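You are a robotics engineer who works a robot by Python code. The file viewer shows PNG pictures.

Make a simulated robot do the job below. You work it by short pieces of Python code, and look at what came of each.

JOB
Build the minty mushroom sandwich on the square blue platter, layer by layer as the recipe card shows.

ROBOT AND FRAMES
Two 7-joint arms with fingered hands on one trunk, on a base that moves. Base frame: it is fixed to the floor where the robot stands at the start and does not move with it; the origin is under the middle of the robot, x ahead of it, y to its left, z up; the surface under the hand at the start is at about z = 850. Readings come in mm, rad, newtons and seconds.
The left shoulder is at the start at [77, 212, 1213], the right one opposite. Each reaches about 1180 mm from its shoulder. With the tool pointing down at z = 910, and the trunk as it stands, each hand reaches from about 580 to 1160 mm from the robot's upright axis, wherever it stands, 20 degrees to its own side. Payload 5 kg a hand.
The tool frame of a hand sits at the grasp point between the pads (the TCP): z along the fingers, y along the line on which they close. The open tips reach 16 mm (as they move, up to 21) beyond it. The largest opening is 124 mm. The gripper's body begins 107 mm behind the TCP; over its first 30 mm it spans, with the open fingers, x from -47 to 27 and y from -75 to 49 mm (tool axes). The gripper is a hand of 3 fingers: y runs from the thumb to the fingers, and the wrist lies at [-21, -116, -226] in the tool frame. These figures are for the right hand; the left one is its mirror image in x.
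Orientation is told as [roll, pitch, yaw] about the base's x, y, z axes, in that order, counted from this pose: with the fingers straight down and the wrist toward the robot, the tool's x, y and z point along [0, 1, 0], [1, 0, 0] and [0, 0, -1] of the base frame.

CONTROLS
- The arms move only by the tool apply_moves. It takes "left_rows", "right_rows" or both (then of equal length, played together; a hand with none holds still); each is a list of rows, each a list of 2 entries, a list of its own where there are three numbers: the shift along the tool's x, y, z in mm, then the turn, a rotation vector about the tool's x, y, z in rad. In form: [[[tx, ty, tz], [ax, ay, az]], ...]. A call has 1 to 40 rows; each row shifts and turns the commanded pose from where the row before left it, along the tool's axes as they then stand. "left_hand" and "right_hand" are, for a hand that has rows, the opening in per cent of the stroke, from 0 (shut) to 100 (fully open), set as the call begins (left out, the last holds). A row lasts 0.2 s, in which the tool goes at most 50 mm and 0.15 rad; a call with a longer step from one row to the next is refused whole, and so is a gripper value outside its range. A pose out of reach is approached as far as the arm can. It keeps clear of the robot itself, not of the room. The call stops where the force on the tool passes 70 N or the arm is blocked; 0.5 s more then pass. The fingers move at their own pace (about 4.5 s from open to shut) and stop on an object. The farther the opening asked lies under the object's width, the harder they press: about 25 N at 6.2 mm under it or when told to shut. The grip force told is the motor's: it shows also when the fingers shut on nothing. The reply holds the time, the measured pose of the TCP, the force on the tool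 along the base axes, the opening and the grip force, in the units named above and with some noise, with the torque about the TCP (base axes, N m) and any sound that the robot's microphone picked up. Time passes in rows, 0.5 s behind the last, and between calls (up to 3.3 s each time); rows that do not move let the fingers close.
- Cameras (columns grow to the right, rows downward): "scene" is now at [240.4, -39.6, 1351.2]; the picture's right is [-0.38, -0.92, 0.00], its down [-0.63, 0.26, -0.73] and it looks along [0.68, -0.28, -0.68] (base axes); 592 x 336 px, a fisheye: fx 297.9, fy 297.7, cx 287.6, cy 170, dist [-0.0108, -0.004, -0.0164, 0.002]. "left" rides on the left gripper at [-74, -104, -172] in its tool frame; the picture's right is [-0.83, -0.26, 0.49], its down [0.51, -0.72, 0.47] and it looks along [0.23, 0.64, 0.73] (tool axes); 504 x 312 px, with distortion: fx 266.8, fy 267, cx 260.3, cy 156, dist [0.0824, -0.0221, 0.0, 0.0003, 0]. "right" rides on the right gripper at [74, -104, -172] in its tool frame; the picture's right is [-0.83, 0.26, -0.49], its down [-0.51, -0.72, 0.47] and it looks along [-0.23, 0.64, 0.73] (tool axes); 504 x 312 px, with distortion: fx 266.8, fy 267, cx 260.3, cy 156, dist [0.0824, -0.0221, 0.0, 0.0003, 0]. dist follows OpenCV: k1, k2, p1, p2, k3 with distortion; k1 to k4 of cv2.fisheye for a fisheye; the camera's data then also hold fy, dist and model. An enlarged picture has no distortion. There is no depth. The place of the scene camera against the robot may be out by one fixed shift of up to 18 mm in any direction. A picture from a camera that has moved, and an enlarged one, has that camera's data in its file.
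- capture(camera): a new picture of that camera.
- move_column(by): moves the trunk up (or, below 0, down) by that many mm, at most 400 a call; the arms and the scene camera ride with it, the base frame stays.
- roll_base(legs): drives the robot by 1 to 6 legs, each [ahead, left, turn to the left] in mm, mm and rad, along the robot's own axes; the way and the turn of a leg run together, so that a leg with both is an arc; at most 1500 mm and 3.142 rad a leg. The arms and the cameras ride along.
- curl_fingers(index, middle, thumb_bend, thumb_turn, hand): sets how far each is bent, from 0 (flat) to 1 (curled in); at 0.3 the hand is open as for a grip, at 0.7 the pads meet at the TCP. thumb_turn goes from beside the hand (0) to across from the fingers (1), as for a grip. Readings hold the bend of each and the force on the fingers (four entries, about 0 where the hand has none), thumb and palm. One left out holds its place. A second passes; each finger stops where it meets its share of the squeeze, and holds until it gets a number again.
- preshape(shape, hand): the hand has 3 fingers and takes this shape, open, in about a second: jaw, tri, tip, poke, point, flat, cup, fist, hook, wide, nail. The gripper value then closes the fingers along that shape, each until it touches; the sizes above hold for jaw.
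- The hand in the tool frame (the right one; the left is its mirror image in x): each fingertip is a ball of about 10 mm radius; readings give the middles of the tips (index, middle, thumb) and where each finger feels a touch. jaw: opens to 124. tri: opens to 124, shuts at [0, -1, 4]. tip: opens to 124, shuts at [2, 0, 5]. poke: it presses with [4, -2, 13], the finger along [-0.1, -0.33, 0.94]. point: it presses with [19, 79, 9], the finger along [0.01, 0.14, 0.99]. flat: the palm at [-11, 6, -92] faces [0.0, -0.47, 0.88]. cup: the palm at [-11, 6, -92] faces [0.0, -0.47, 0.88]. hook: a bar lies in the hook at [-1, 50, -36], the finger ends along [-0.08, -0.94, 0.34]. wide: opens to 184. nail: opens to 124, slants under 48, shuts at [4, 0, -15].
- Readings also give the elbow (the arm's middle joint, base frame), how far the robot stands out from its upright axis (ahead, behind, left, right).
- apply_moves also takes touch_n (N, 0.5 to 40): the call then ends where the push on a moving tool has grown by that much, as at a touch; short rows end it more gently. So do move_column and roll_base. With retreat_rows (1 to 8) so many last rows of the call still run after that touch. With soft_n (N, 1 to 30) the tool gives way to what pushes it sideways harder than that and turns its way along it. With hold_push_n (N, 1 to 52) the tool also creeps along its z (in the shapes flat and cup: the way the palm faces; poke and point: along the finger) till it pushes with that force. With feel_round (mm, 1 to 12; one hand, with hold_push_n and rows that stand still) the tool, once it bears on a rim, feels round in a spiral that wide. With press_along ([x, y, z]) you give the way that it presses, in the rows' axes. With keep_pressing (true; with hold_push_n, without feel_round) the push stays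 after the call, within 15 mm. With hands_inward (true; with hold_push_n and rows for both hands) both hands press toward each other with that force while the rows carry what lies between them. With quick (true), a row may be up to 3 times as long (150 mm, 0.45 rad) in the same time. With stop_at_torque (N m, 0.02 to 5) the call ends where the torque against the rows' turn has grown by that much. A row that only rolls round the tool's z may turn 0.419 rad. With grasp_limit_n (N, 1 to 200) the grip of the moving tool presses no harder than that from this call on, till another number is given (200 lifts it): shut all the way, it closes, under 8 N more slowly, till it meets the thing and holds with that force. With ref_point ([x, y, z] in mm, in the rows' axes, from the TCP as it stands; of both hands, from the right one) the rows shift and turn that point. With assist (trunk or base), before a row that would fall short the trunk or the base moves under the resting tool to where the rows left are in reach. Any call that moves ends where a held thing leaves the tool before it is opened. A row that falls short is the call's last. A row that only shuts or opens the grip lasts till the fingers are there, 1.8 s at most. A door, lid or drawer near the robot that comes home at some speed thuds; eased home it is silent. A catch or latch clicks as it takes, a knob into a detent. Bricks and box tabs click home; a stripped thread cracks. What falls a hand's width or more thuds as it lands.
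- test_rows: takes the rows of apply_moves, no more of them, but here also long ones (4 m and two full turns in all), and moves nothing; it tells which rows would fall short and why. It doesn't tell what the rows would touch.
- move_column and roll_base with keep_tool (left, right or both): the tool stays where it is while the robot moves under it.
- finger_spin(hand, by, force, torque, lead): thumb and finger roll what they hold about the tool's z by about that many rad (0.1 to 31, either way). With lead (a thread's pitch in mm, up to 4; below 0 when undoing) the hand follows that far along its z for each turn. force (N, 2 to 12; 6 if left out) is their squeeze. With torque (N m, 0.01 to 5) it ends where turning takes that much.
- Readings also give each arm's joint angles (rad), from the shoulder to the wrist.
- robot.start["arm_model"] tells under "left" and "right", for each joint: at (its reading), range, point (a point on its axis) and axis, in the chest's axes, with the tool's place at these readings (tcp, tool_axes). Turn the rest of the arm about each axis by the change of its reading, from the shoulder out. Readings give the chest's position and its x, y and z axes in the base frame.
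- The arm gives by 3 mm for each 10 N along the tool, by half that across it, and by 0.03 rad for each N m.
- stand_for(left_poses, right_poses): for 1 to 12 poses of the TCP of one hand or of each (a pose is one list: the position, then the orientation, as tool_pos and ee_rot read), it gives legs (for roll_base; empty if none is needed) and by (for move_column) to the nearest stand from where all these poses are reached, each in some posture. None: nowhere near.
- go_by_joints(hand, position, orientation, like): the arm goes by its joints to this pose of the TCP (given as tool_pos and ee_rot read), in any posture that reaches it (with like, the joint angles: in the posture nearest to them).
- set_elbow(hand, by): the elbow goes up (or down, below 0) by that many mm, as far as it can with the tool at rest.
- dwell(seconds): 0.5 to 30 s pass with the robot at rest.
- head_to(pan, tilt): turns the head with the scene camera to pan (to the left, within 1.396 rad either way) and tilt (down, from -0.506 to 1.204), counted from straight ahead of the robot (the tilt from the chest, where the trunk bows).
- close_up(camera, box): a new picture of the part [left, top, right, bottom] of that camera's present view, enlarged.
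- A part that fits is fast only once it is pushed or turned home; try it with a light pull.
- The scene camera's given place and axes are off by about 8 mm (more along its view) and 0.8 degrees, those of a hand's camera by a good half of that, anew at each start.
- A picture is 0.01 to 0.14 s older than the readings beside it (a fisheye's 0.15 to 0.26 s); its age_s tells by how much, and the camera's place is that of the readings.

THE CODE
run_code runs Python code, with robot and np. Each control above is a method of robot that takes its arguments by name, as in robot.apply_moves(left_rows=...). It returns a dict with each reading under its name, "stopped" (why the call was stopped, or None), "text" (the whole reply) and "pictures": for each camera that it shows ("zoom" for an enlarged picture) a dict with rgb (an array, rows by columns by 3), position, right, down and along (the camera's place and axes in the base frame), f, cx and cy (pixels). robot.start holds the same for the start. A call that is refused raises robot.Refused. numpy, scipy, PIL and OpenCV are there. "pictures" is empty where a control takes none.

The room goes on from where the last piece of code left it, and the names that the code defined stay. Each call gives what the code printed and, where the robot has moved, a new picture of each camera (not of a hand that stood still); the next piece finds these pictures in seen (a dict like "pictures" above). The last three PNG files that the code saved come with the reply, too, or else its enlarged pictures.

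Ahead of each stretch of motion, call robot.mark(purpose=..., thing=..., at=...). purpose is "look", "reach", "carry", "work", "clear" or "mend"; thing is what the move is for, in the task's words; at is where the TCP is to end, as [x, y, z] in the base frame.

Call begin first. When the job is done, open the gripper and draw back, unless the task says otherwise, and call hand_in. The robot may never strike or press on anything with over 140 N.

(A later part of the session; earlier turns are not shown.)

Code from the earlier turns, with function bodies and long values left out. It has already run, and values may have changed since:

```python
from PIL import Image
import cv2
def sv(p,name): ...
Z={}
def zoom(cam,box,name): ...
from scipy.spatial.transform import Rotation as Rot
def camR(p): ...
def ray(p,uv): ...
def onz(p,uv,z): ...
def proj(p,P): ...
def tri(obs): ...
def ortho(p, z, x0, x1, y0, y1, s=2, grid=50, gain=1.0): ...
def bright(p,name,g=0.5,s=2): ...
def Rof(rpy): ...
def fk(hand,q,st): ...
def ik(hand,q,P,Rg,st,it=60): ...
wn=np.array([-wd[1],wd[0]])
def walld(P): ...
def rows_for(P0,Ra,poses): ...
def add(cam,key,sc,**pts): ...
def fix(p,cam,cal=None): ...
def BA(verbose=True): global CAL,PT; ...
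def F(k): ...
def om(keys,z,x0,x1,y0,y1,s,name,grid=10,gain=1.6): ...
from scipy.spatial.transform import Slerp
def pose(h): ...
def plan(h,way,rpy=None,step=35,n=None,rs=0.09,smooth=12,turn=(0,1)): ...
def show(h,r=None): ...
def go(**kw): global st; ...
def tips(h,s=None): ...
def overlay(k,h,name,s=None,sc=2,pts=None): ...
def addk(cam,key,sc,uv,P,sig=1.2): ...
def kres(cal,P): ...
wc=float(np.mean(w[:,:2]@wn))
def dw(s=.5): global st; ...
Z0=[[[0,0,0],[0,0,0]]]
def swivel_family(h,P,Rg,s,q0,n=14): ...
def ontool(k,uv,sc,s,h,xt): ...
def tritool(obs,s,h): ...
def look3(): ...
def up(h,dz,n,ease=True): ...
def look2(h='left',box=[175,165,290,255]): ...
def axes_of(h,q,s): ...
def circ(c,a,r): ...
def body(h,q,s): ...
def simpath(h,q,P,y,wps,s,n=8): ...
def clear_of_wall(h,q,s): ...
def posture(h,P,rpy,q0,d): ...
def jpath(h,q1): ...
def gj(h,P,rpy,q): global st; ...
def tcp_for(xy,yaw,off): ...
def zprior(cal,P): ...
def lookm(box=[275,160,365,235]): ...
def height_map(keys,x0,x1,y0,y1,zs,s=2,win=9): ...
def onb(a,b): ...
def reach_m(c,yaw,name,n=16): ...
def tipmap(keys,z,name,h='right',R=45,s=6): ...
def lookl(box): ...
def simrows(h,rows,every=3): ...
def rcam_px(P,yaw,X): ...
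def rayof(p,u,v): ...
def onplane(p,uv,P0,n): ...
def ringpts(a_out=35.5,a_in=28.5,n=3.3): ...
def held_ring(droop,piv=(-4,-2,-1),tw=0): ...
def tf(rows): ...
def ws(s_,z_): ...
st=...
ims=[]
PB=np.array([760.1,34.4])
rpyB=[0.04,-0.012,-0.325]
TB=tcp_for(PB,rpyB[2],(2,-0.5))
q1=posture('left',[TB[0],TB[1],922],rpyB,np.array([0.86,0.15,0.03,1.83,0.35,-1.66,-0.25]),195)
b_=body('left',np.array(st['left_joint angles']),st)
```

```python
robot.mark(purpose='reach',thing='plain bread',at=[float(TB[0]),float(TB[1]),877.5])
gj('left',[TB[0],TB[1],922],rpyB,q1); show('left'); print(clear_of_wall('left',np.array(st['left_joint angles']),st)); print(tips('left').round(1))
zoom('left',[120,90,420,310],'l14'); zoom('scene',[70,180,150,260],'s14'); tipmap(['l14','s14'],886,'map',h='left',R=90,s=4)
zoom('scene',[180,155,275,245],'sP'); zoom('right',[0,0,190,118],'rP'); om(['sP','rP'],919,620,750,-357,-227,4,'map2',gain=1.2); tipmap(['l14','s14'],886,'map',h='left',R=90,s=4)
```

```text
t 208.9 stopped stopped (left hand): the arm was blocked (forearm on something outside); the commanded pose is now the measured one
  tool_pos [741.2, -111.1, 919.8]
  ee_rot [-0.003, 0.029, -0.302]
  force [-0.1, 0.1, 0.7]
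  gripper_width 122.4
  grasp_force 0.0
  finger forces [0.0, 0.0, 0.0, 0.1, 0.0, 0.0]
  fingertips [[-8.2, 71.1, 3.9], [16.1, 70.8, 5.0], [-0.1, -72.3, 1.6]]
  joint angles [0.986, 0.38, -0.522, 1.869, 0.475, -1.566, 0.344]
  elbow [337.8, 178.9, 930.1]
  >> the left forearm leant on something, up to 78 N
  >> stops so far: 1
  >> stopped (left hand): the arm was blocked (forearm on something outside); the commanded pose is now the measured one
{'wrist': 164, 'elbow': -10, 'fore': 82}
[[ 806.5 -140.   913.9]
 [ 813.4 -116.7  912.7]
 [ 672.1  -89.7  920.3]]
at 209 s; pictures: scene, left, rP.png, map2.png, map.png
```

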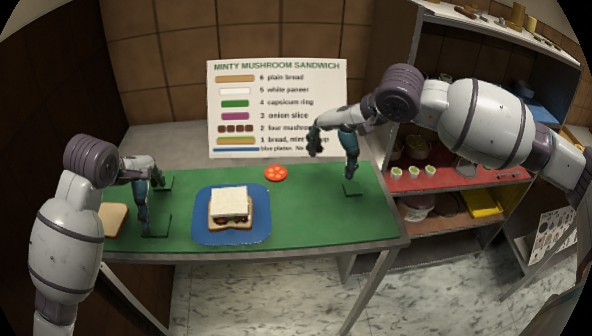

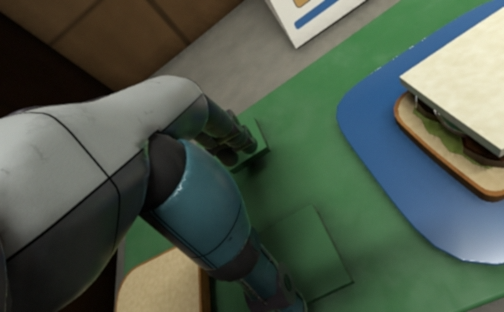

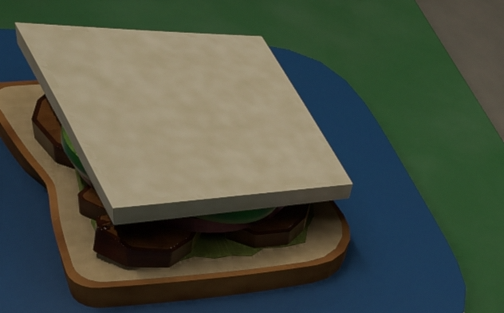

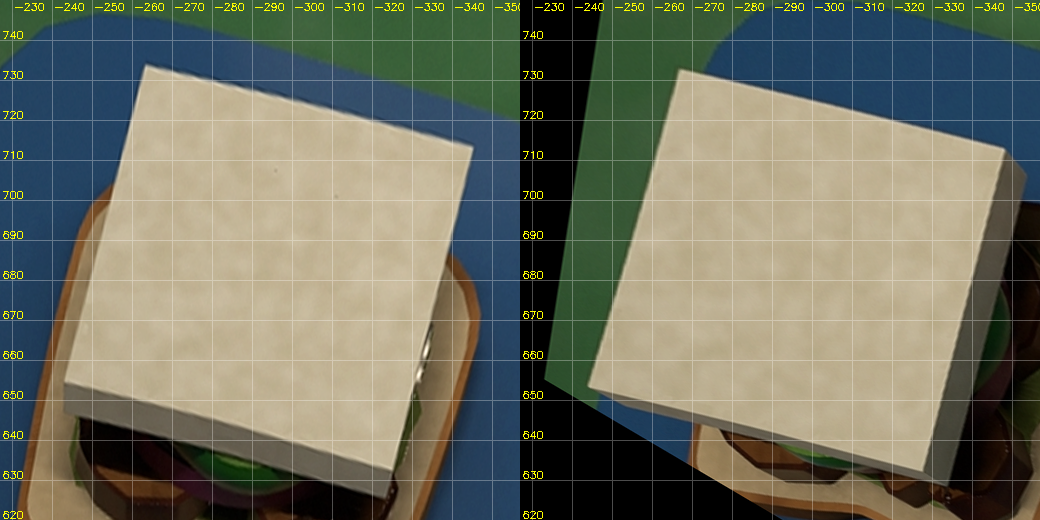

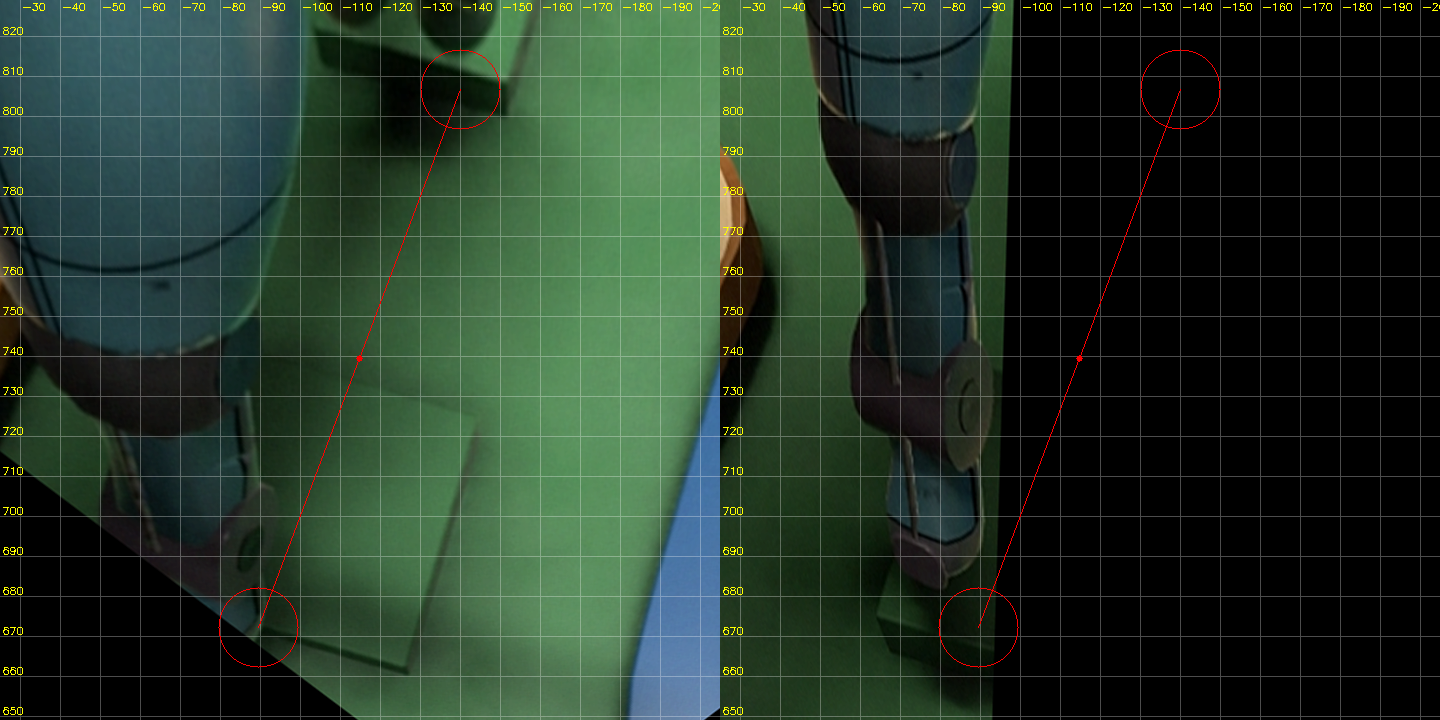

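```python
print(st['robot x, y, heading'],st['chest position'])
fam=swivel_family('left',st['left_tool_pos'],Rof(st['left_ee_rot']),st,np.array(st['left_joint angles']),n=12)
for o in fam[10:]: print('  ',o[0].round(2),o[1][3].round(0),clear_of_wall('left',o[0],st))
print(fk('left',np.array(st['left_joint angles']),st)[2].round(0))
```

```text
[1.9, -199.2, 0.006] [41.9, -195.9, 1295.3]
   [ 1.02  0.43 -0.59  1.87  0.52 -1.54  0.4 ] [344. 199. 947.] {'wrist': 163, 'elbow': -34, 'fore': 72}
   [ 0.99  0.38 -0.52  1.87  0.48 -1.57  0.35] [337. 177. 931.] {'wrist': 165, 'elbow': -10, 'fore': 82}
   [ 0.99  0.38 -0.52  1.87  0.48 -1.57  0.35] [337. 177. 931.] {'wrist': 165, 'elbow': -10, 'fore': 82}
   [ 0.96  0.32 -0.46  1.87  0.43 -1.6   0.28] [331. 154. 917.] {'wrist': 166, 'elbow': 16, 'fore': 93}
   [ 0.93  0.27 -0.4   1.87  0.38 -1.62  0.22] [325. 130. 904.] {'wrist': 168, 'elbow': 43, 'fore': 105}
   [ 0.9   0.21 -0.34  1.87  0.33 -1.65  0.16] [319. 104. 894.] {'wrist': 170, 'elbow': 72, 'fore': 118}
   [ 0.88  0.15 -0.29  1.87  0.28 -1.67  0.09] [314.  77. 885.] {'wrist': 172, 'elbow': 103, 'fore': 129}
   [ 0.87  0.09 -0.23  1.87  0.23 -1.69  0.03] [309.  50. 879.] {'wrist': 175, 'elbow': 133, 'fore': 139}
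   [ 0.86  0.02 -0.18  1.87  0.18 -1.7  -0.04] [304.  22. 875.] {'wrist': 175, 'elbow': 164, 'fore': 151}
   [ 0.85 -0.04 -0.13  1.87  0.12 -1.71 -0.11] [300.  -6. 873.] {'wrist': 173, 'elbow': 193, 'fore': 163}
   [ 0.84 -0.1  -0.08  1.87  0.07 -1.72 -0.18] [297. -34. 874.] {'wrist': 170, 'elbow': 219, 'fore': 175}
   [ 0.84 -0.16 -0.03  1.87  0.01 -1.72 -0.25] [294. -62. 876.] {'wrist': 168, 'elbow': 244, 'fore': 187}
   [ 0.84 -0.23  0.02  1.87 -0.04 -1.72 -0.31] [292. -90. 881.] {'wrist': 166, 'elbow': 269, 'fore': 197}
   [ 0.84 -0.29  0.08  1.87 -0.1  -1.71 -0.38] [ 290. -117.  888.] {'wrist': 165, 'elbow': 292, 'fore': 206}
[[  60.  -68. 1288.]
 [  60.   16. 1288.]
 [ 134.   69. 1177.]
 [ 337.  178.  931.]
 [ 453.  108.  985.]
 [ 644.  -57. 1147.]
 [ 674.  -67. 1102.]]
at 209 s; pictures: none, as the robot has not moved
```

```python
robot.mark(purpose='mend',thing='left elbow off the wall, on the way to the plain bread',at=[float(v) for v in st['left_tool_pos']])
r=robot.set_elbow(hand='left',by=-54); st={**st,**r}; show('left'); print(clear_of_wall('left',np.array(st['left_joint angles']),st))
```

```text
t 210.3 stopped None
  tool_pos [741.1, -108.9, 919.3]
  ee_rot [-0.004, 0.027, -0.303]
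  force [0.0, 0.5, 0.2]
  gripper_width 122.4
  grasp_force 0.0
  finger forces [0.0, 0.1, 0.0, 0.0, 0.0, 0.1]
  fingertips [[-8.2, 71.1, 3.9], [16.1, 70.8, 5.0], [-0.1, -72.3, 1.6]]
  joint angles [0.878, 0.124, -0.265, 1.869, 0.262, -1.672, 0.066]
  elbow [309.3, 65.6, 884.7]
  >> stops so far: 1
{'wrist': 171, 'elbow': 114, 'fore': 131}
at 210 s; pictures: scene
```

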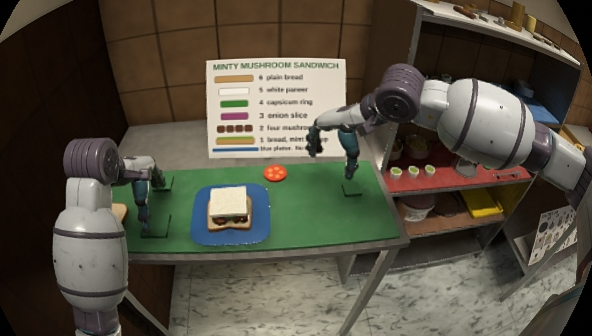

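```python
rows=plan('left',[[TB[0],TB[1],920]],rpyB,n=10); simrows('left',rows,2)
print(robot.test_rows(left_rows=rows)['text'])
# earlier row moves: (q_start, q_end) pairs, straight-line approximations
DATA=[([1.604,-0.019,-1.133,0.684,1.669,-1.487,-1.499],[1.518,0.23,-1.138,1.203,1.52,-1.211,-0.82],8),
([1.051,0.206,-0.581,1.691,1.037,-1.599,-0.665],[1.026,0.216,-0.59,1.679,1.031,-1.58,-0.684],6),
([1.026,0.216,-0.59,1.681,1.031,-1.58,-0.684],[1.159,0.227,-0.403,1.44,0.058,-1.56,0.665],26),
([1.159,0.227,-0.403,1.44,0.058,-1.56,0.665],[1.047,0.239,-0.41,1.499,0.026,-1.513,0.696],8),
([1.033,0.234,-0.415,1.485,0.009,-1.48,0.707],[1.089,0.23,-0.396,1.538,0.026,-1.583,0.675],14),
([1.089,0.23,-0.396,1.538,0.026,-1.583,0.675],[0.97,0.232,-0.574,2.042,0.592,-1.662,0.119],22),
([0.97,0.232,-0.574,2.042,0.592,-1.662,0.119],[0.967,0.26,-0.674,1.922,0.562,-1.489,0.12],18),
([0.963,0.26,-0.674,1.92,0.56,-1.485,0.119],[1.143,0.23,-0.529,1.529,0.351,-1.459,0.347],15),
([1.143,0.23,-0.529,1.529,0.351,-1.459,0.347],[1.103,0.23,-0.538,1.492,0.332,-1.389,0.342],6),
([1.127,0.229,-0.529,1.515,0.342,-1.435,0.342],[1.121,0.223,-0.859,1.887,0.326,-1.655,0.71],15),
([1.121,0.223,-0.859,1.887,0.326,-1.655,0.71],[1.1,0.229,-0.873,1.885,0.3,-1.63,0.714],5),
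([1.1,0.229,-0.873,1.887,0.3,-1.63,0.714],[1.126,0.22,-0.853,1.908,0.319,-1.677,0.709],4),
([1.126,0.22,-0.853,1.908,0.319,-1.677,0.709],[0.986,0.38,-0.522,1.869,0.475,-1.566,0.344],10)]
for qa,qb,n_ in DATA:
    qa=np.array(qa);qb=np.array(qb); Pa,Ra,_=fk('left',qa,st); Pb,Rb,ptb=fk('left',qb,st); qq=qa.copy()
    sl=Slerp([0,1],Rot.from_matrix([Ra,Rb]))
    for u_ in np.linspace(0,1,12)[1:]: qq,e_=ik('left',qq,Pa+(Pb-Pa)*u_,sl(u_).as_matrix(),st)
    print(n_,Pb.round(0),'sim elbow',fk('left',qq,st)[2][3].round(0),qq.round(2),'actual',ptb[3].round(0))
```

```text
0 [ 742. -105.  919.] 0.0001 [ 0.88  0.13 -0.26  1.87  0.27 -1.67  0.06] {'wrist': 167, 'elbow': 111, 'fore': 128}
2 [745. -78. 919.] 0.0 [ 0.87  0.16 -0.23  1.87  0.3  -1.66  0.03] {'wrist': 143, 'elbow': 95, 'fore': 106}
4 [751. -38. 920.] 0.0 [ 0.87  0.21 -0.19  1.87  0.34 -1.64 -0.02] {'wrist': 106, 'elbow': 72, 'fore': 74}
6 [756.   2. 920.] 0.0 [ 0.86  0.25 -0.14  1.86  0.39 -1.62 -0.07] {'wrist': 69, 'elbow': 49, 'fore': 42}
8 [759.  28. 920.] 0.0 [ 0.86  0.28 -0.11  1.85  0.42 -1.6  -0.1 ] {'wrist': 42, 'elbow': 35, 'fore': 21}
9 [760.  32. 920.] 0.0 [ 0.86  0.29 -0.11  1.85  0.42 -1.6  -0.1 ] {'wrist': 39, 'elbow': 33, 'fore': 18}
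every row is in reach
left fingertips at the last pose, as now bent (base frame): [[824.0, 0.0, 916.0], [832.0, 24.0, 916.0], [691.0, 54.0, 917.0]]
8 [ 783. -332.  908.] sim elbow [ 491.   96. 1096.] [ 1.52  0.23 -1.14  1.2   1.52 -1.21 -0.82] actual [ 492.   96. 1096.]
6 [ 668. -261.  885.] sim elbow [361. 101. 924.] [ 1.03  0.21 -0.59  1.68  1.03 -1.58 -0.68] actual [361. 101. 924.]
26 [903.  -9. 930.] sim elbow [404.  90. 962.] [ 1.14  0.17 -0.33  1.44 -0.01 -1.56  0.6 ] actual [407. 112. 971.]
8 [872. -12. 871.] sim elbow [369. 120. 936.] [ 1.05  0.24 -0.42  1.5   0.03 -1.51  0.7 ] actual [369. 118. 935.]
14 [874. -15. 919.] sim elbow [384. 116. 949.] [ 1.09  0.23 -0.4   1.54  0.03 -1.58  0.68] actual [384. 114. 948.]
22 [ 639. -245.  969.] sim elbow [340. 110. 910.] [ 0.97  0.23 -0.58  2.04  0.59 -1.66  0.12] actual [339. 109. 909.]
18 [ 666. -266.  906.] sim elbow [325. 100. 897.] [ 0.93  0.22 -0.62  1.92  0.53 -1.52  0.07] actual [335. 119. 909.]
15 [ 860. -135.  921.] sim elbow [401. 109. 964.] [ 1.14  0.23 -0.53  1.53  0.35 -1.46  0.35] actual [401. 110. 964.]
6 [ 861. -133.  878.] sim elbow [388. 110. 951.] [ 1.1   0.23 -0.54  1.49  0.33 -1.39  0.34] actual [388. 109. 950.]
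15 [ 687. -293.  932.] sim elbow [354.  45. 910.] [ 1.    0.1  -0.7   1.89  0.19 -1.7   0.54] actual [390.  98. 950.]
5 [ 685. -294.  916.] sim elbow [382. 101. 943.] [ 1.1   0.23 -0.87  1.89  0.3  -1.63  0.72] actual [382. 100. 943.]
4 [ 684. -293.  944.] sim elbow [392.  97. 952.] [ 1.13  0.22 -0.86  1.91  0.32 -1.68  0.71] actual [392.  96. 951.]
10 [ 740. -110.  918.] sim elbow [350. 226. 969.] [ 1.07  0.49 -0.67  1.87  0.57 -1.49  0.47] actual [335. 179. 930.]
at 210 s; pictures: scene
```

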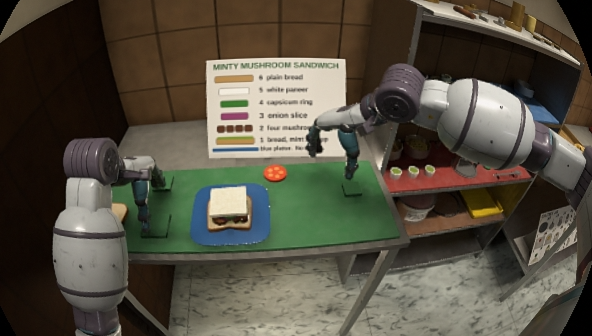

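```python
rpyB=[0.07,-0.012,-0.315]; TB=tcp_for(PB,rpyB[2],(2,-0.5))
robot.mark(purpose='reach',thing='plain bread',at=[float(TB[0]),float(TB[1]),877.5])
r=go(left_rows=plan('left',[[751,-36,920]],rpyB,n=6)); show('left'); print(clear_of_wall('left',np.array(st['left_joint angles']),st))
rows=plan('left',[[TB[0],TB[1],915]],rpyB,n=7); simrows('left',rows,2)
```

```text
t 211.9 stopped None
  tool_pos [749.8, -38.2, 918.8]
  ee_rot [0.064, -0.009, -0.316]
  force [-0.1, 0.2, -0.2]
  gripper_width 122.4
  grasp_force 0.2
  finger forces [0.0, 0.1, 0.1, 0.0, 0.0, 0.0]
  fingertips [[-8.2, 71.1, 3.9], [16.1, 70.8, 5.0], [-0.1, -72.3, 1.6]]
  joint angles [0.883, 0.316, -0.297, 1.885, 0.382, -1.585, 0.08]
  elbow [302.0, 155.9, 897.2]
  >> left joints allow a turn about the tool's z of: [3.491, -1.92]
  >> stops so far: 1
{'wrist': 111, 'elbow': 23, 'fore': 62}
0 [750. -34. 919.] 0.0 [ 0.88  0.32 -0.29  1.88  0.39 -1.58  0.08] {'wrist': 108, 'elbow': 23, 'fore': 60}
2 [754. -10. 917.] 0.0 [ 0.87  0.35 -0.26  1.87  0.42 -1.57  0.05] {'wrist': 85, 'elbow': 11, 'fore': 40}
4 [758.  18. 916.] 0.0 [ 0.87  0.38 -0.23  1.86  0.45 -1.55  0.02] {'wrist': 58, 'elbow': -4, 'fore': 17}
6 [760.  32. 915.] 0.0 [ 0.86  0.39 -0.22  1.85  0.47 -1.54  0.  ] {'wrist': 45, 'elbow': -10, 'fore': 6}
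at 212 s; pictures: scene, left
```

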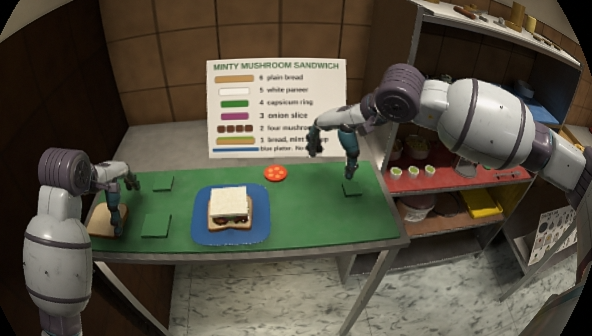

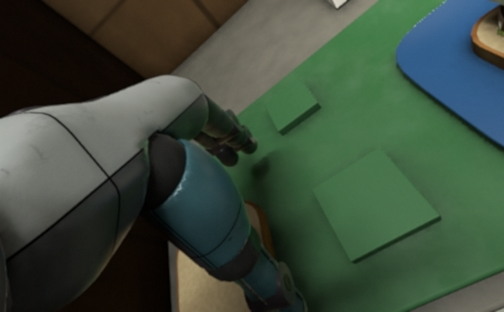

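```python
fam=swivel_family('left',st['left_tool_pos'],Rof(st['left_ee_rot']),st,np.array(st['left_joint angles']),n=6)
q2s=np.array([o[0][1] for o in fam])[::-1]; zs=np.array([o[1][3][2] for o in fam])[::-1]
dz_=float(np.interp(0.20,q2s,zs)-np.interp(st['left_joint angles'][1],q2s,zs)); print(dz_)
r=robot.set_elbow(hand='left',by=round(dz_-3)); st={**st,**r}; show('left'); print(clear_of_wall('left',np.array(st['left_joint angles']),st))
rows=plan('left',[[TB[0],TB[1],912]],rpyB,n=7); simrows('left',rows,2)
```

```text
-17.664776437480896
t 213.0 stopped None
  tool_pos [750.1, -38.0, 919.2]
  ee_rot [0.069, -0.008, -0.318]
  force [0.2, 0.2, 0.2]
  gripper_width 122.4
  grasp_force 0.0
  finger forces [0.0, 0.0, 0.0, 0.0, 0.1, 0.0]
  fingertips [[-8.2, 71.1, 3.9], [16.1, 70.8, 5.0], [-0.1, -72.3, 1.6]]
  joint angles [0.848, 0.178, -0.176, 1.885, 0.276, -1.632, -0.065]
  elbow [298.7, 96.4, 879.6]
  >> stops so far: 1
{'wrist': 116, 'elbow': 88, 'fore': 86}
0 [751. -34. 919.] 0.0 [ 0.85  0.18 -0.17  1.88  0.28 -1.63 -0.07] {'wrist': 113, 'elbow': 86, 'fore': 83}
2 [754. -10. 916.] 0.0 [ 0.84  0.21 -0.14  1.87  0.31 -1.62 -0.09] {'wrist': 89, 'elbow': 73, 'fore': 64}
4 [758.  18. 913.] 0.0 [ 0.84  0.24 -0.11  1.86  0.34 -1.6  -0.12] {'wrist': 60, 'elbow': 58, 'fore': 41}
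6 [760.  32. 912.] 0.0 [ 0.84  0.25 -0.09  1.85  0.36 -1.59 -0.14] {'wrist': 45, 'elbow': 51, 'fore': 30}
at 213 s; pictures: scene
```

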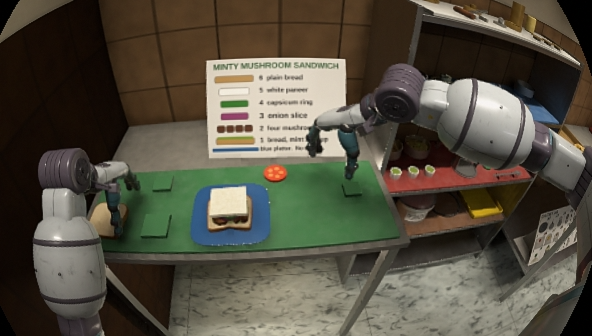

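```python
r=go(left_rows=plan('left',[[755,-3,916]],rpyB,n=3)); print(st['stopped'],st['left_joint angles'],clear_of_wall('left',np.array(st['left_joint angles']),st))
rows=plan('left',[[TB[0],TB[1],910]],rpyB,n=5); m=simrows('left',rows,2)
if m>=15 and st['stopped'] is None:
    r=go(left_rows=rows); show('left'); print(clear_of_wall('left',np.array(st['left_joint angles']),st)); print(tips('left').round(1))
    zoom('left',[120,90,420,310],'l14'); zoom('scene',[70,180,150,260],'s14'); tipmap(['l14','s11_r'],886,'map',h='left',R=90,s=4)
```

```text
None [0.848, 0.265, -0.176, 1.874, 0.347, -1.588, -0.042] {'wrist': 82, 'elbow': 47, 'fore': 50}
0 [757.   1. 915.] 0.0001 [ 0.85  0.27 -0.17  1.87  0.35 -1.58 -0.05] {'wrist': 78, 'elbow': 45, 'fore': 47}
2 [759.  20. 912.] 0.0 [ 0.84  0.29 -0.15  1.86  0.38 -1.57 -0.07] {'wrist': 59, 'elbow': 35, 'fore': 31}
4 [760.  32. 910.] 0.0 [ 0.84  0.3  -0.14  1.85  0.4  -1.57 -0.09] {'wrist': 47, 'elbow': 29, 'fore': 21}
t 215.5 stopped None
  tool_pos [759.3, 31.2, 911.1]
  ee_rot [0.068, -0.009, -0.316]
  force [-0.1, 0.1, -0.1]
  gripper_width 122.4
  grasp_force 0.2
  finger forces [0.1, 0.1, 0.0, 0.0, 0.0, 0.0]
  fingertips [[-8.2, 71.1, 3.9], [16.1, 70.8, 5.0], [-0.1, -72.3, 1.6]]
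  joint angles [0.843, 0.302, -0.134, 1.848, 0.405, -1.574, -0.084]
  elbow [288.6, 157.0, 890.9]
  >> left joints allow a turn about the tool's z of: [3.491, -2.269]
  >> stops so far: 1
{'wrist': 46, 'elbow': 28, 'fore': 20}
[[824.5   1.6 907.3]
 [831.7  24.8 907.8]
 [690.6  53.7 908.8]]
at 215 s; pictures: scene, left, l14.png, s14.png, map.png
```

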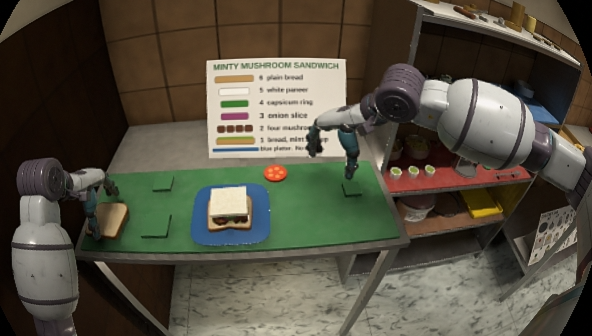

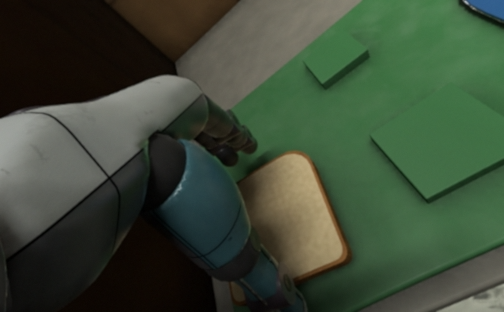

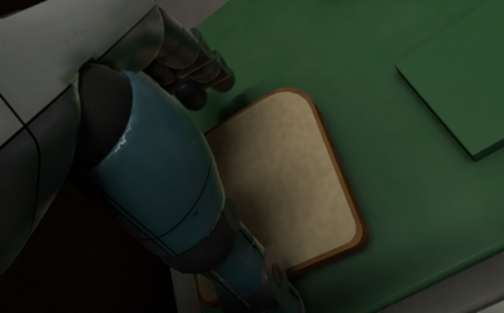

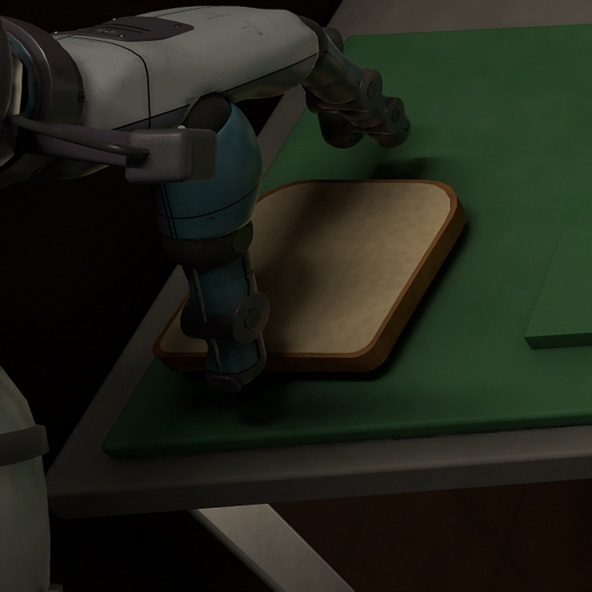

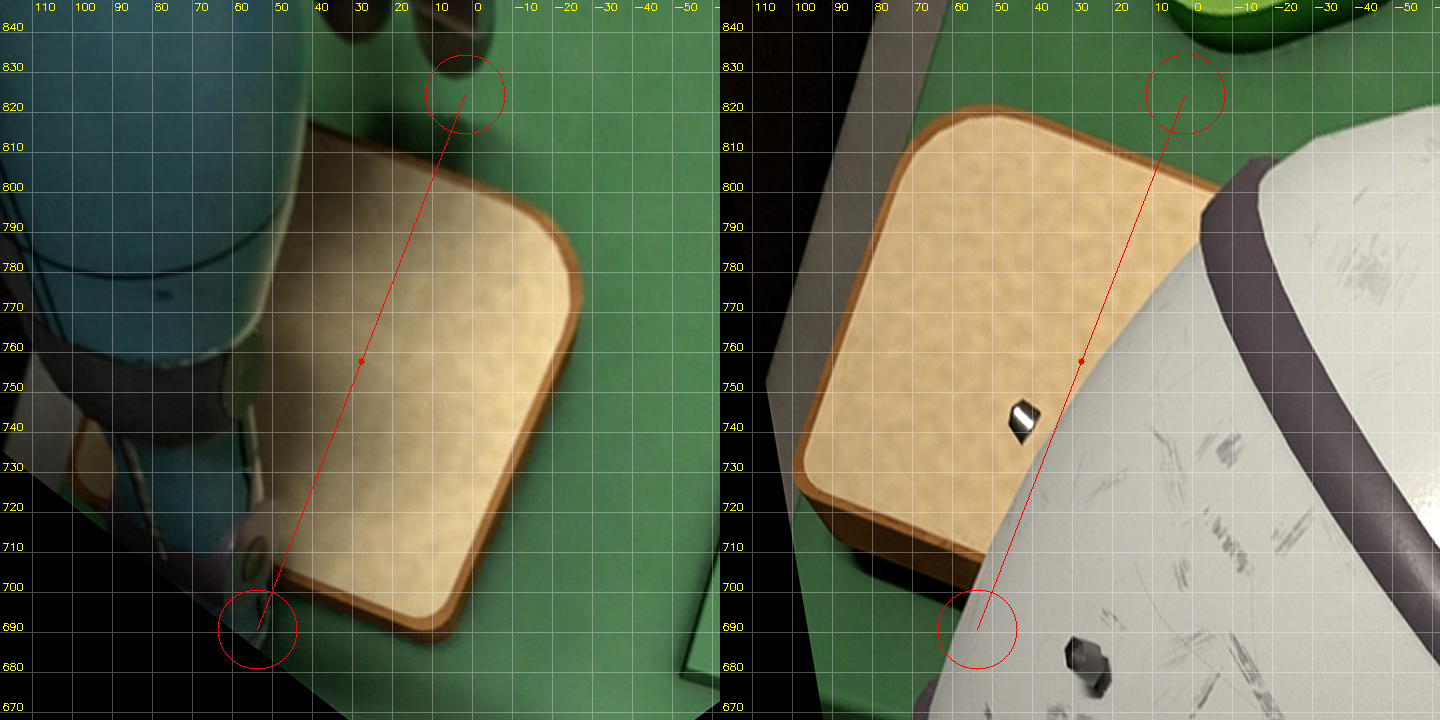

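```python
rpyB=[0.07,-0.014,-0.32]
rows=plan('left',[[759,32,877.8]],rpyB,n=6); m=simrows('left',rows,5)
if m>=15:
    r=go(left_rows=rows); show('left'); print(clear_of_wall('left',np.array(st['left_joint angles']),st)); print(tips('left').round(1))
    if st['stopped'] is None and abs(st['left_tool_pos'][2]-877.8)<1.3:
        r=go(left_rows=Z0*5,left_hand=79,grasp_limit_n=1.5); show('left'); print(tips('left').round(1))
    zoom('left',[170,100,440,310],'l14'); zoom('scene',[75,190,145,255],'s14'); bright(Z['l14'],'a.png',.55,2); bright(Z['s14'],'b.png',.55,1.5)
```

```text
0 [759.  31. 909.] 0.0 [ 0.84  0.3  -0.14  1.85  0.4  -1.57 -0.09] {'wrist': 47, 'elbow': 29, 'fore': 22}
5 [759.  32. 878.] 0.0 [ 0.8   0.3  -0.14  1.82  0.39 -1.51 -0.1 ] {'wrist': 47, 'elbow': 35, 'fore': 23}
t 217.0 stopped None
  tool_pos [758.7, 31.9, 878.2]
  ee_rot [0.068, -0.009, -0.316]
  force [0.0, 0.1, -0.2]
  gripper_width 122.4
  grasp_force 0.0
  finger forces [0.0, 0.1, 0.1, 0.0, 0.0, 0.1]
  fingertips [[-8.2, 71.1, 3.9], [16.1, 70.8, 5.0], [-0.1, -72.3, 1.6]]
  joint angles [0.805, 0.302, -0.14, 1.822, 0.394, -1.51, -0.096]
  elbow [273.1, 158.1, 882.0]
  >> left joints allow a turn about the tool's z of: [3.316, -2.443]
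  >> stops so far: 1
{'wrist': 45, 'elbow': 33, 'fore': 22}
[[823.9   2.3 874.4]
 [831.1  25.5 874.9]
 [690.   54.4 875.9]]
t 219.2 stopped None
  tool_pos [758.7, 32.1, 878.0]
  ee_rot [0.068, -0.009, -0.316]
  force [0.4, 0.2, 0.7]
  gripper_width 101.2
  grasp_force 1.8
  finger forces [0.0, 0.0, 0.1, 0.0, 0.0, 0.0]
  fingertips [[-9.0, 57.0, 5.1], [15.4, 58.4, 4.8], [-0.1, -62.7, 4.5]]
  joint angles [0.803, 0.302, -0.14, 1.822, 0.394, -1.51, -0.096]
  elbow [273.1, 158.1, 882.0]
  >> left_mean force: [-0.11, 0.02, -0.11]
  >> right_mean force: [-0.03, -0.13, -0.05]
  >> left joints allow a turn about the tool's z of: [3.316, -2.443]
  >> stops so far: 1
[[810.2   6.2 872.8]
 [819.1  28.9 874.8]
 [699.2  51.8 872.9]]
at 219 s; pictures: scene, left, s14.png, a.png, b.png
```

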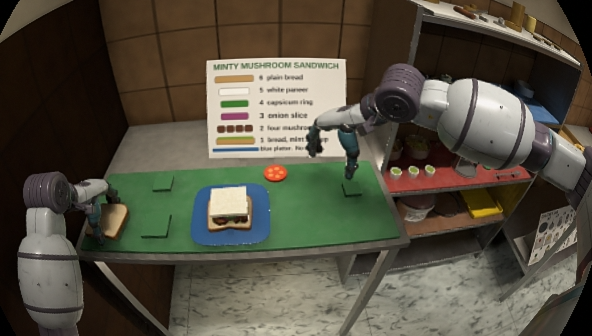

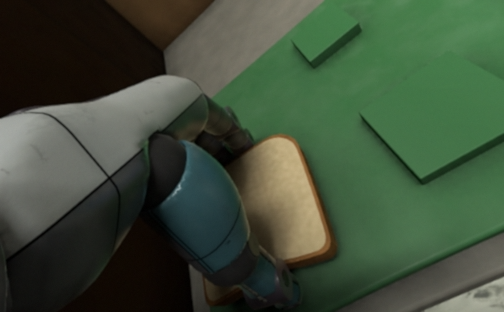

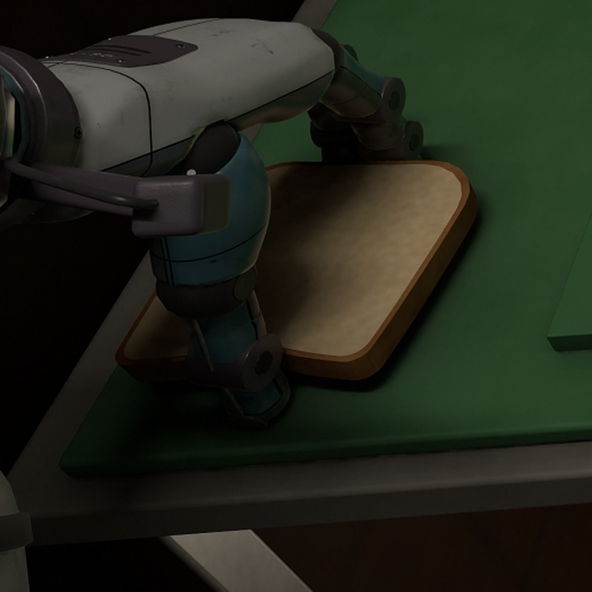

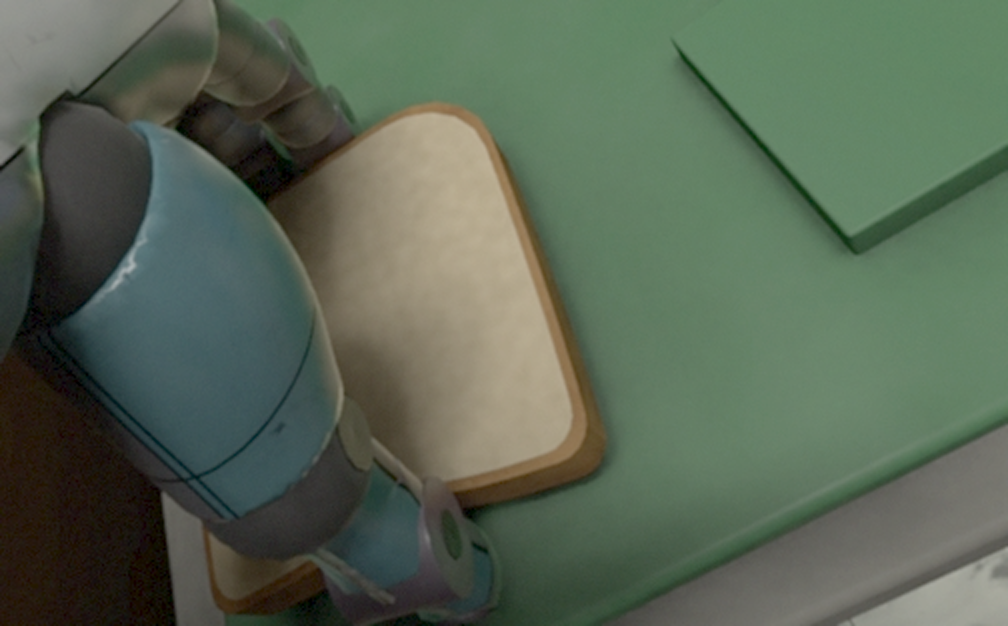

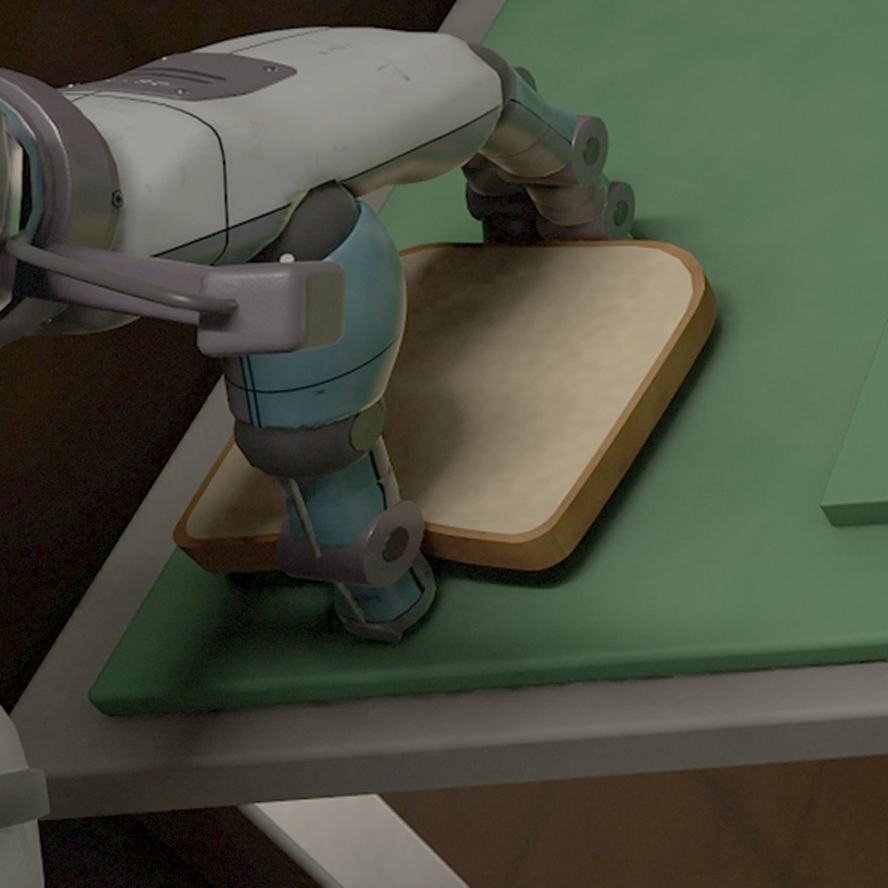

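```python
robot.mark(purpose='carry',thing='plain bread',at=[684,-293,926])
r=go(left_rows=up('left',22,6)); show('left'); print(clear_of_wall('left',np.array(st['left_joint angles']),st))
zoom('left',[170,100,440,310],'l14'); zoom('scene',[75,190,145,255],'s14'); bright(Z['l14'],'a.png',.55,2); bright(Z['s14'],'b.png',.55,1.5)
```

```text
t 220.7 stopped None
  tool_pos [759.7, 32.9, 901.2]
  ee_rot [0.066, -0.011, -0.325]
  force [0.7, -0.4, -1.9]
  gripper_width 96.6
  grasp_force 1.1
  finger forces [0.1, 0.1, 0.1, 0.1, 0.1, 0.0]
  fingertips [[-9.2, 55.9, 4.7], [14.8, 57.2, 4.6], [0.3, -59.6, 4.2]]
  joint angles [0.829, 0.307, -0.138, 1.843, 0.41, -1.552, -0.093]
  elbow [282.3, 157.2, 890.0]
  >> left joints allow a turn about the tool's z of: [3.491, -2.269]
  >> stops so far: 1
{'wrist': 46, 'elbow': 28, 'fore': 20}
at 221 s; pictures: scene, left, s14.png, a.png, b.png
```

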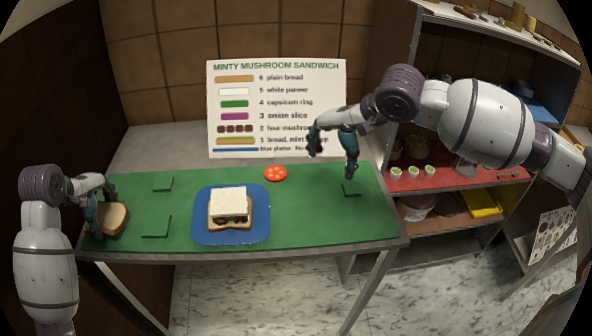

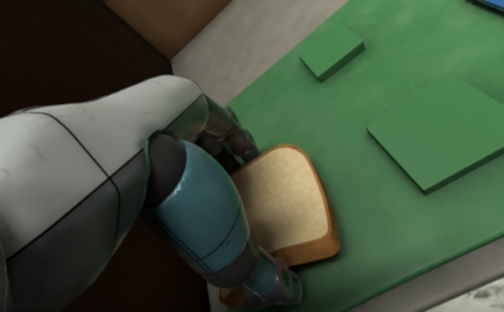

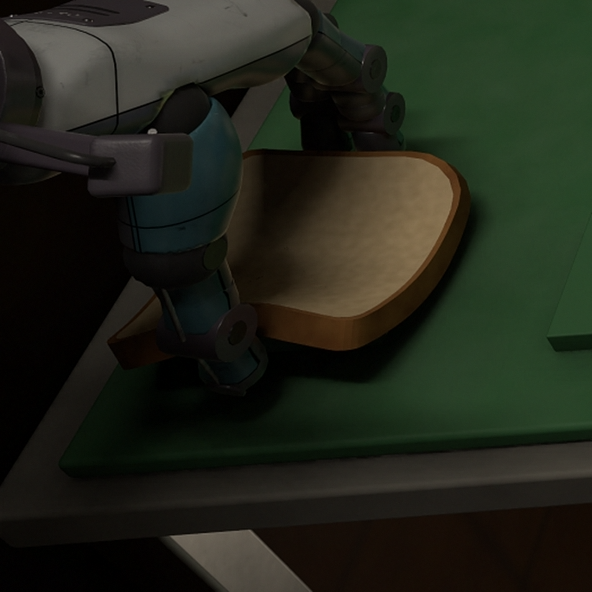

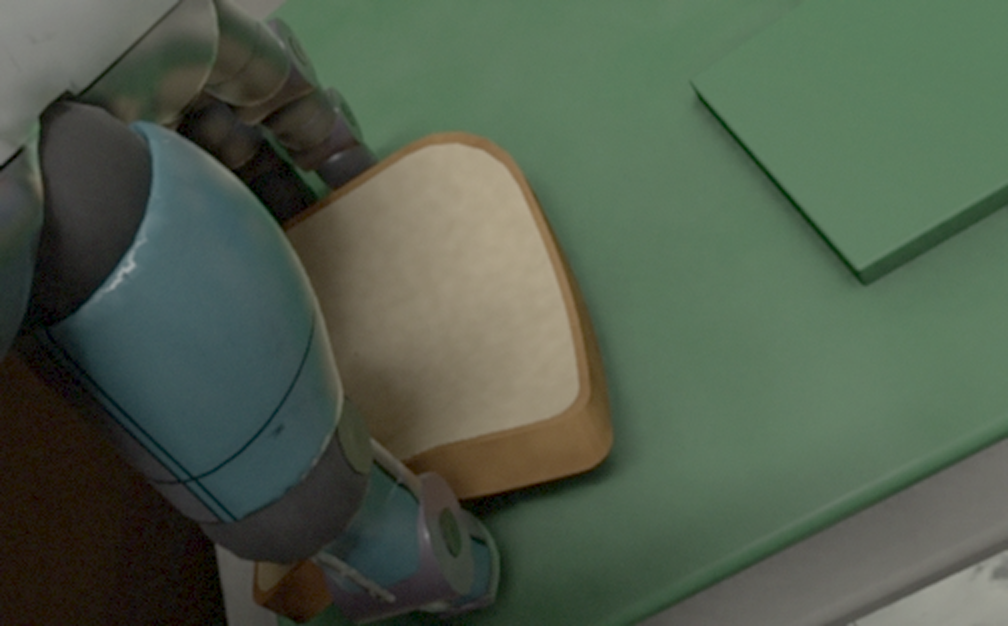

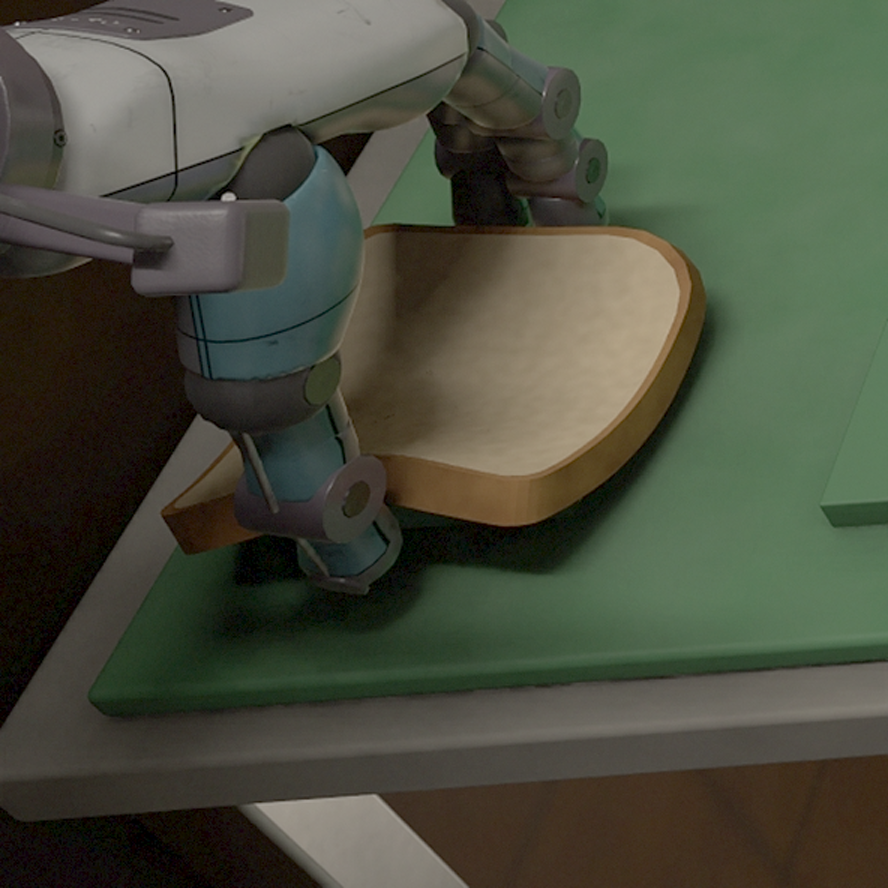

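```python
UB=np.array([0.938,-0.347,0]); VB=np.array([0.347,0.938,0])
def sideview(k,C,U,u0,u1,z0,z1,s_=6,h='left'):
    p_=F(k); uu,zz=np.meshgrid(np.arange(u0,u1,1/s_),np.arange(z1,z0,-1/s_))
    X_=np.array([C[0],C[1],0])+uu[...,None]*U+zz[...,None]*np.array([0,0,1.])
    uv=proj(p_,X_.reshape(-1,3)).reshape(*uu.shape,2).astype(np.float32)
    im=cv2.remap((255*(p_['rgb']/255.)**.55).astype(np.uint8),uv[...,0],uv[...,1],cv2.INTER_CUBIC)
    for z_ in range(int(np.ceil(z0/10)*10),z1,10):
        y_=int((z1-z_)*s_); cv2.line(im,(0,y_),(im.shape[1],y_),(200,200,200),1); cv2.putText(im,str(z_),(2,y_-2),0,.4,(255,255,0),1)
    for u_ in range(int(np.ceil(u0/10)*10),u1,10):
        x_=int((u_-u0)*s_); cv2.line(im,(x_,0),(x_,8),(255,255,0),1); cv2.putText(im,str(u_),(x_+2,12),0,.35,(255,255,0),1)
    for t_ in tips(h): cv2.circle(im,(int(((t_[:2]-C[:2])@U[:2]-u0)*s_),int((z1-t_[2])*s_)),10*s_,(255,0,0),1)
    return im
Cr=PB-52.3*VB[:2]; Cm=PB-12*VB[:2]
Image.fromarray(np.vstack([np.hstack([sideview(k,C_,UB,-75,75,855,925,5) for k in ('s14','l14')]) for C_ in (Cr,Cm)])).save('side.png')
```

```text
at 221 s; pictures: side.png
```

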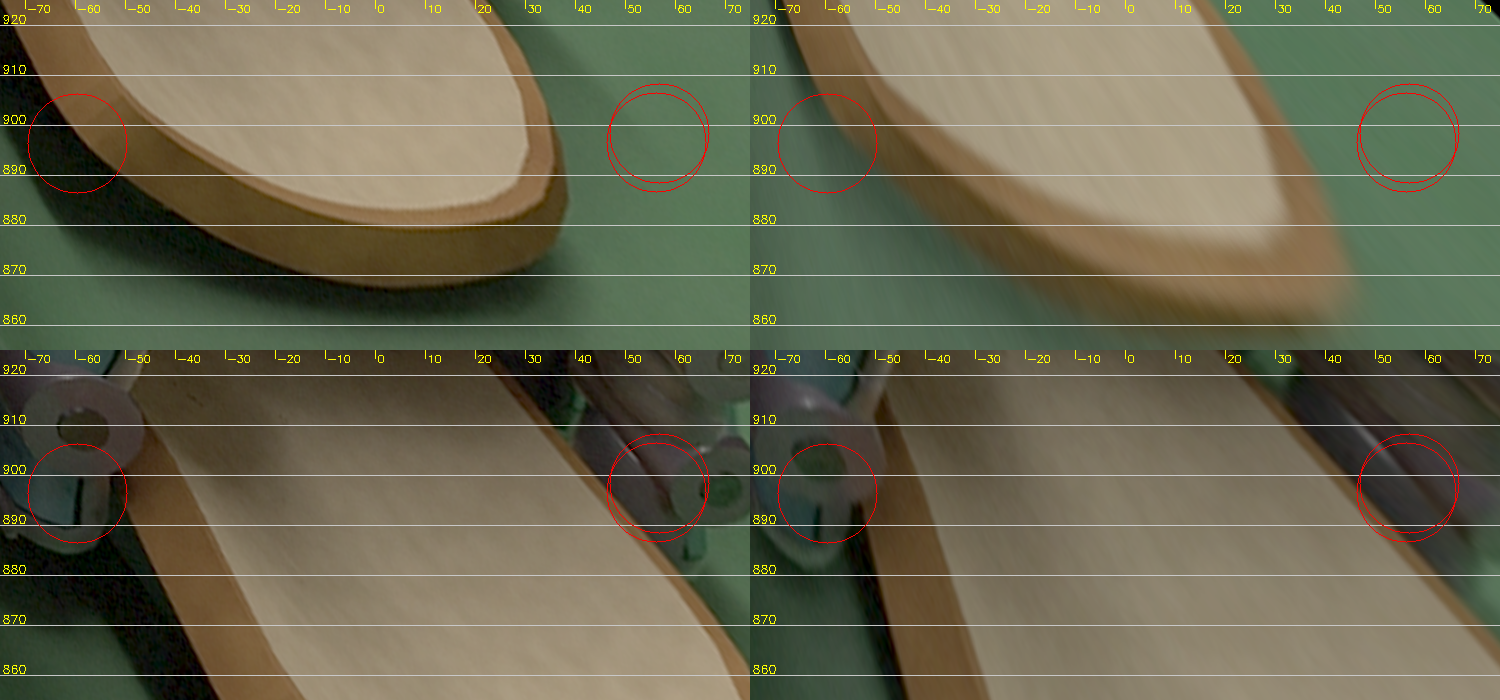

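```python
Z['lA']=Z['l14']; Z['sA']=Z['s14']
r=go(left_rows=up('left',11,5)); show('left'); print(clear_of_wall('left',np.array(st['left_joint angles']),st))
zoom('left',[170,100,440,310],'l14'); zoom('scene',[75,190,145,255],'s14'); bright(Z['l14'],'a.png',.55,2); bright(Z['s14'],'b.png',.55,1.5)
```

```text
t 222.1 stopped stopped in row 5 (left hand): the held thing left the tool; the commanded pose is now the measured one
  tool_pos [757.4, 32.6, 910.3]
  ee_rot [0.066, -0.01, -0.325]
  force [-0.1, -0.2, -0.4]
  gripper_width 98.9
  grasp_force 0.0
  finger forces [0.1, 0.0, 0.0, 0.1, 0.1, 0.0]
  fingertips [[-8.6, 58.2, 5.3], [14.7, 58.5, 4.9], [0.3, -59.6, 4.2]]
  joint angles [0.841, 0.309, -0.136, 1.85, 0.415, -1.571, -0.087]
  elbow [288.2, 156.4, 890.5]
  >> left joints allow a turn about the tool's z of: [3.491, -2.269]
  >> stops so far: 1
  >> stopped in row 5 (left hand): the held thing left the tool; the commanded pose is now the measured one
{'wrist': 45, 'elbow': 26, 'fore': 19}
at 222 s; pictures: scene, left, s14.png, a.png, b.png
```

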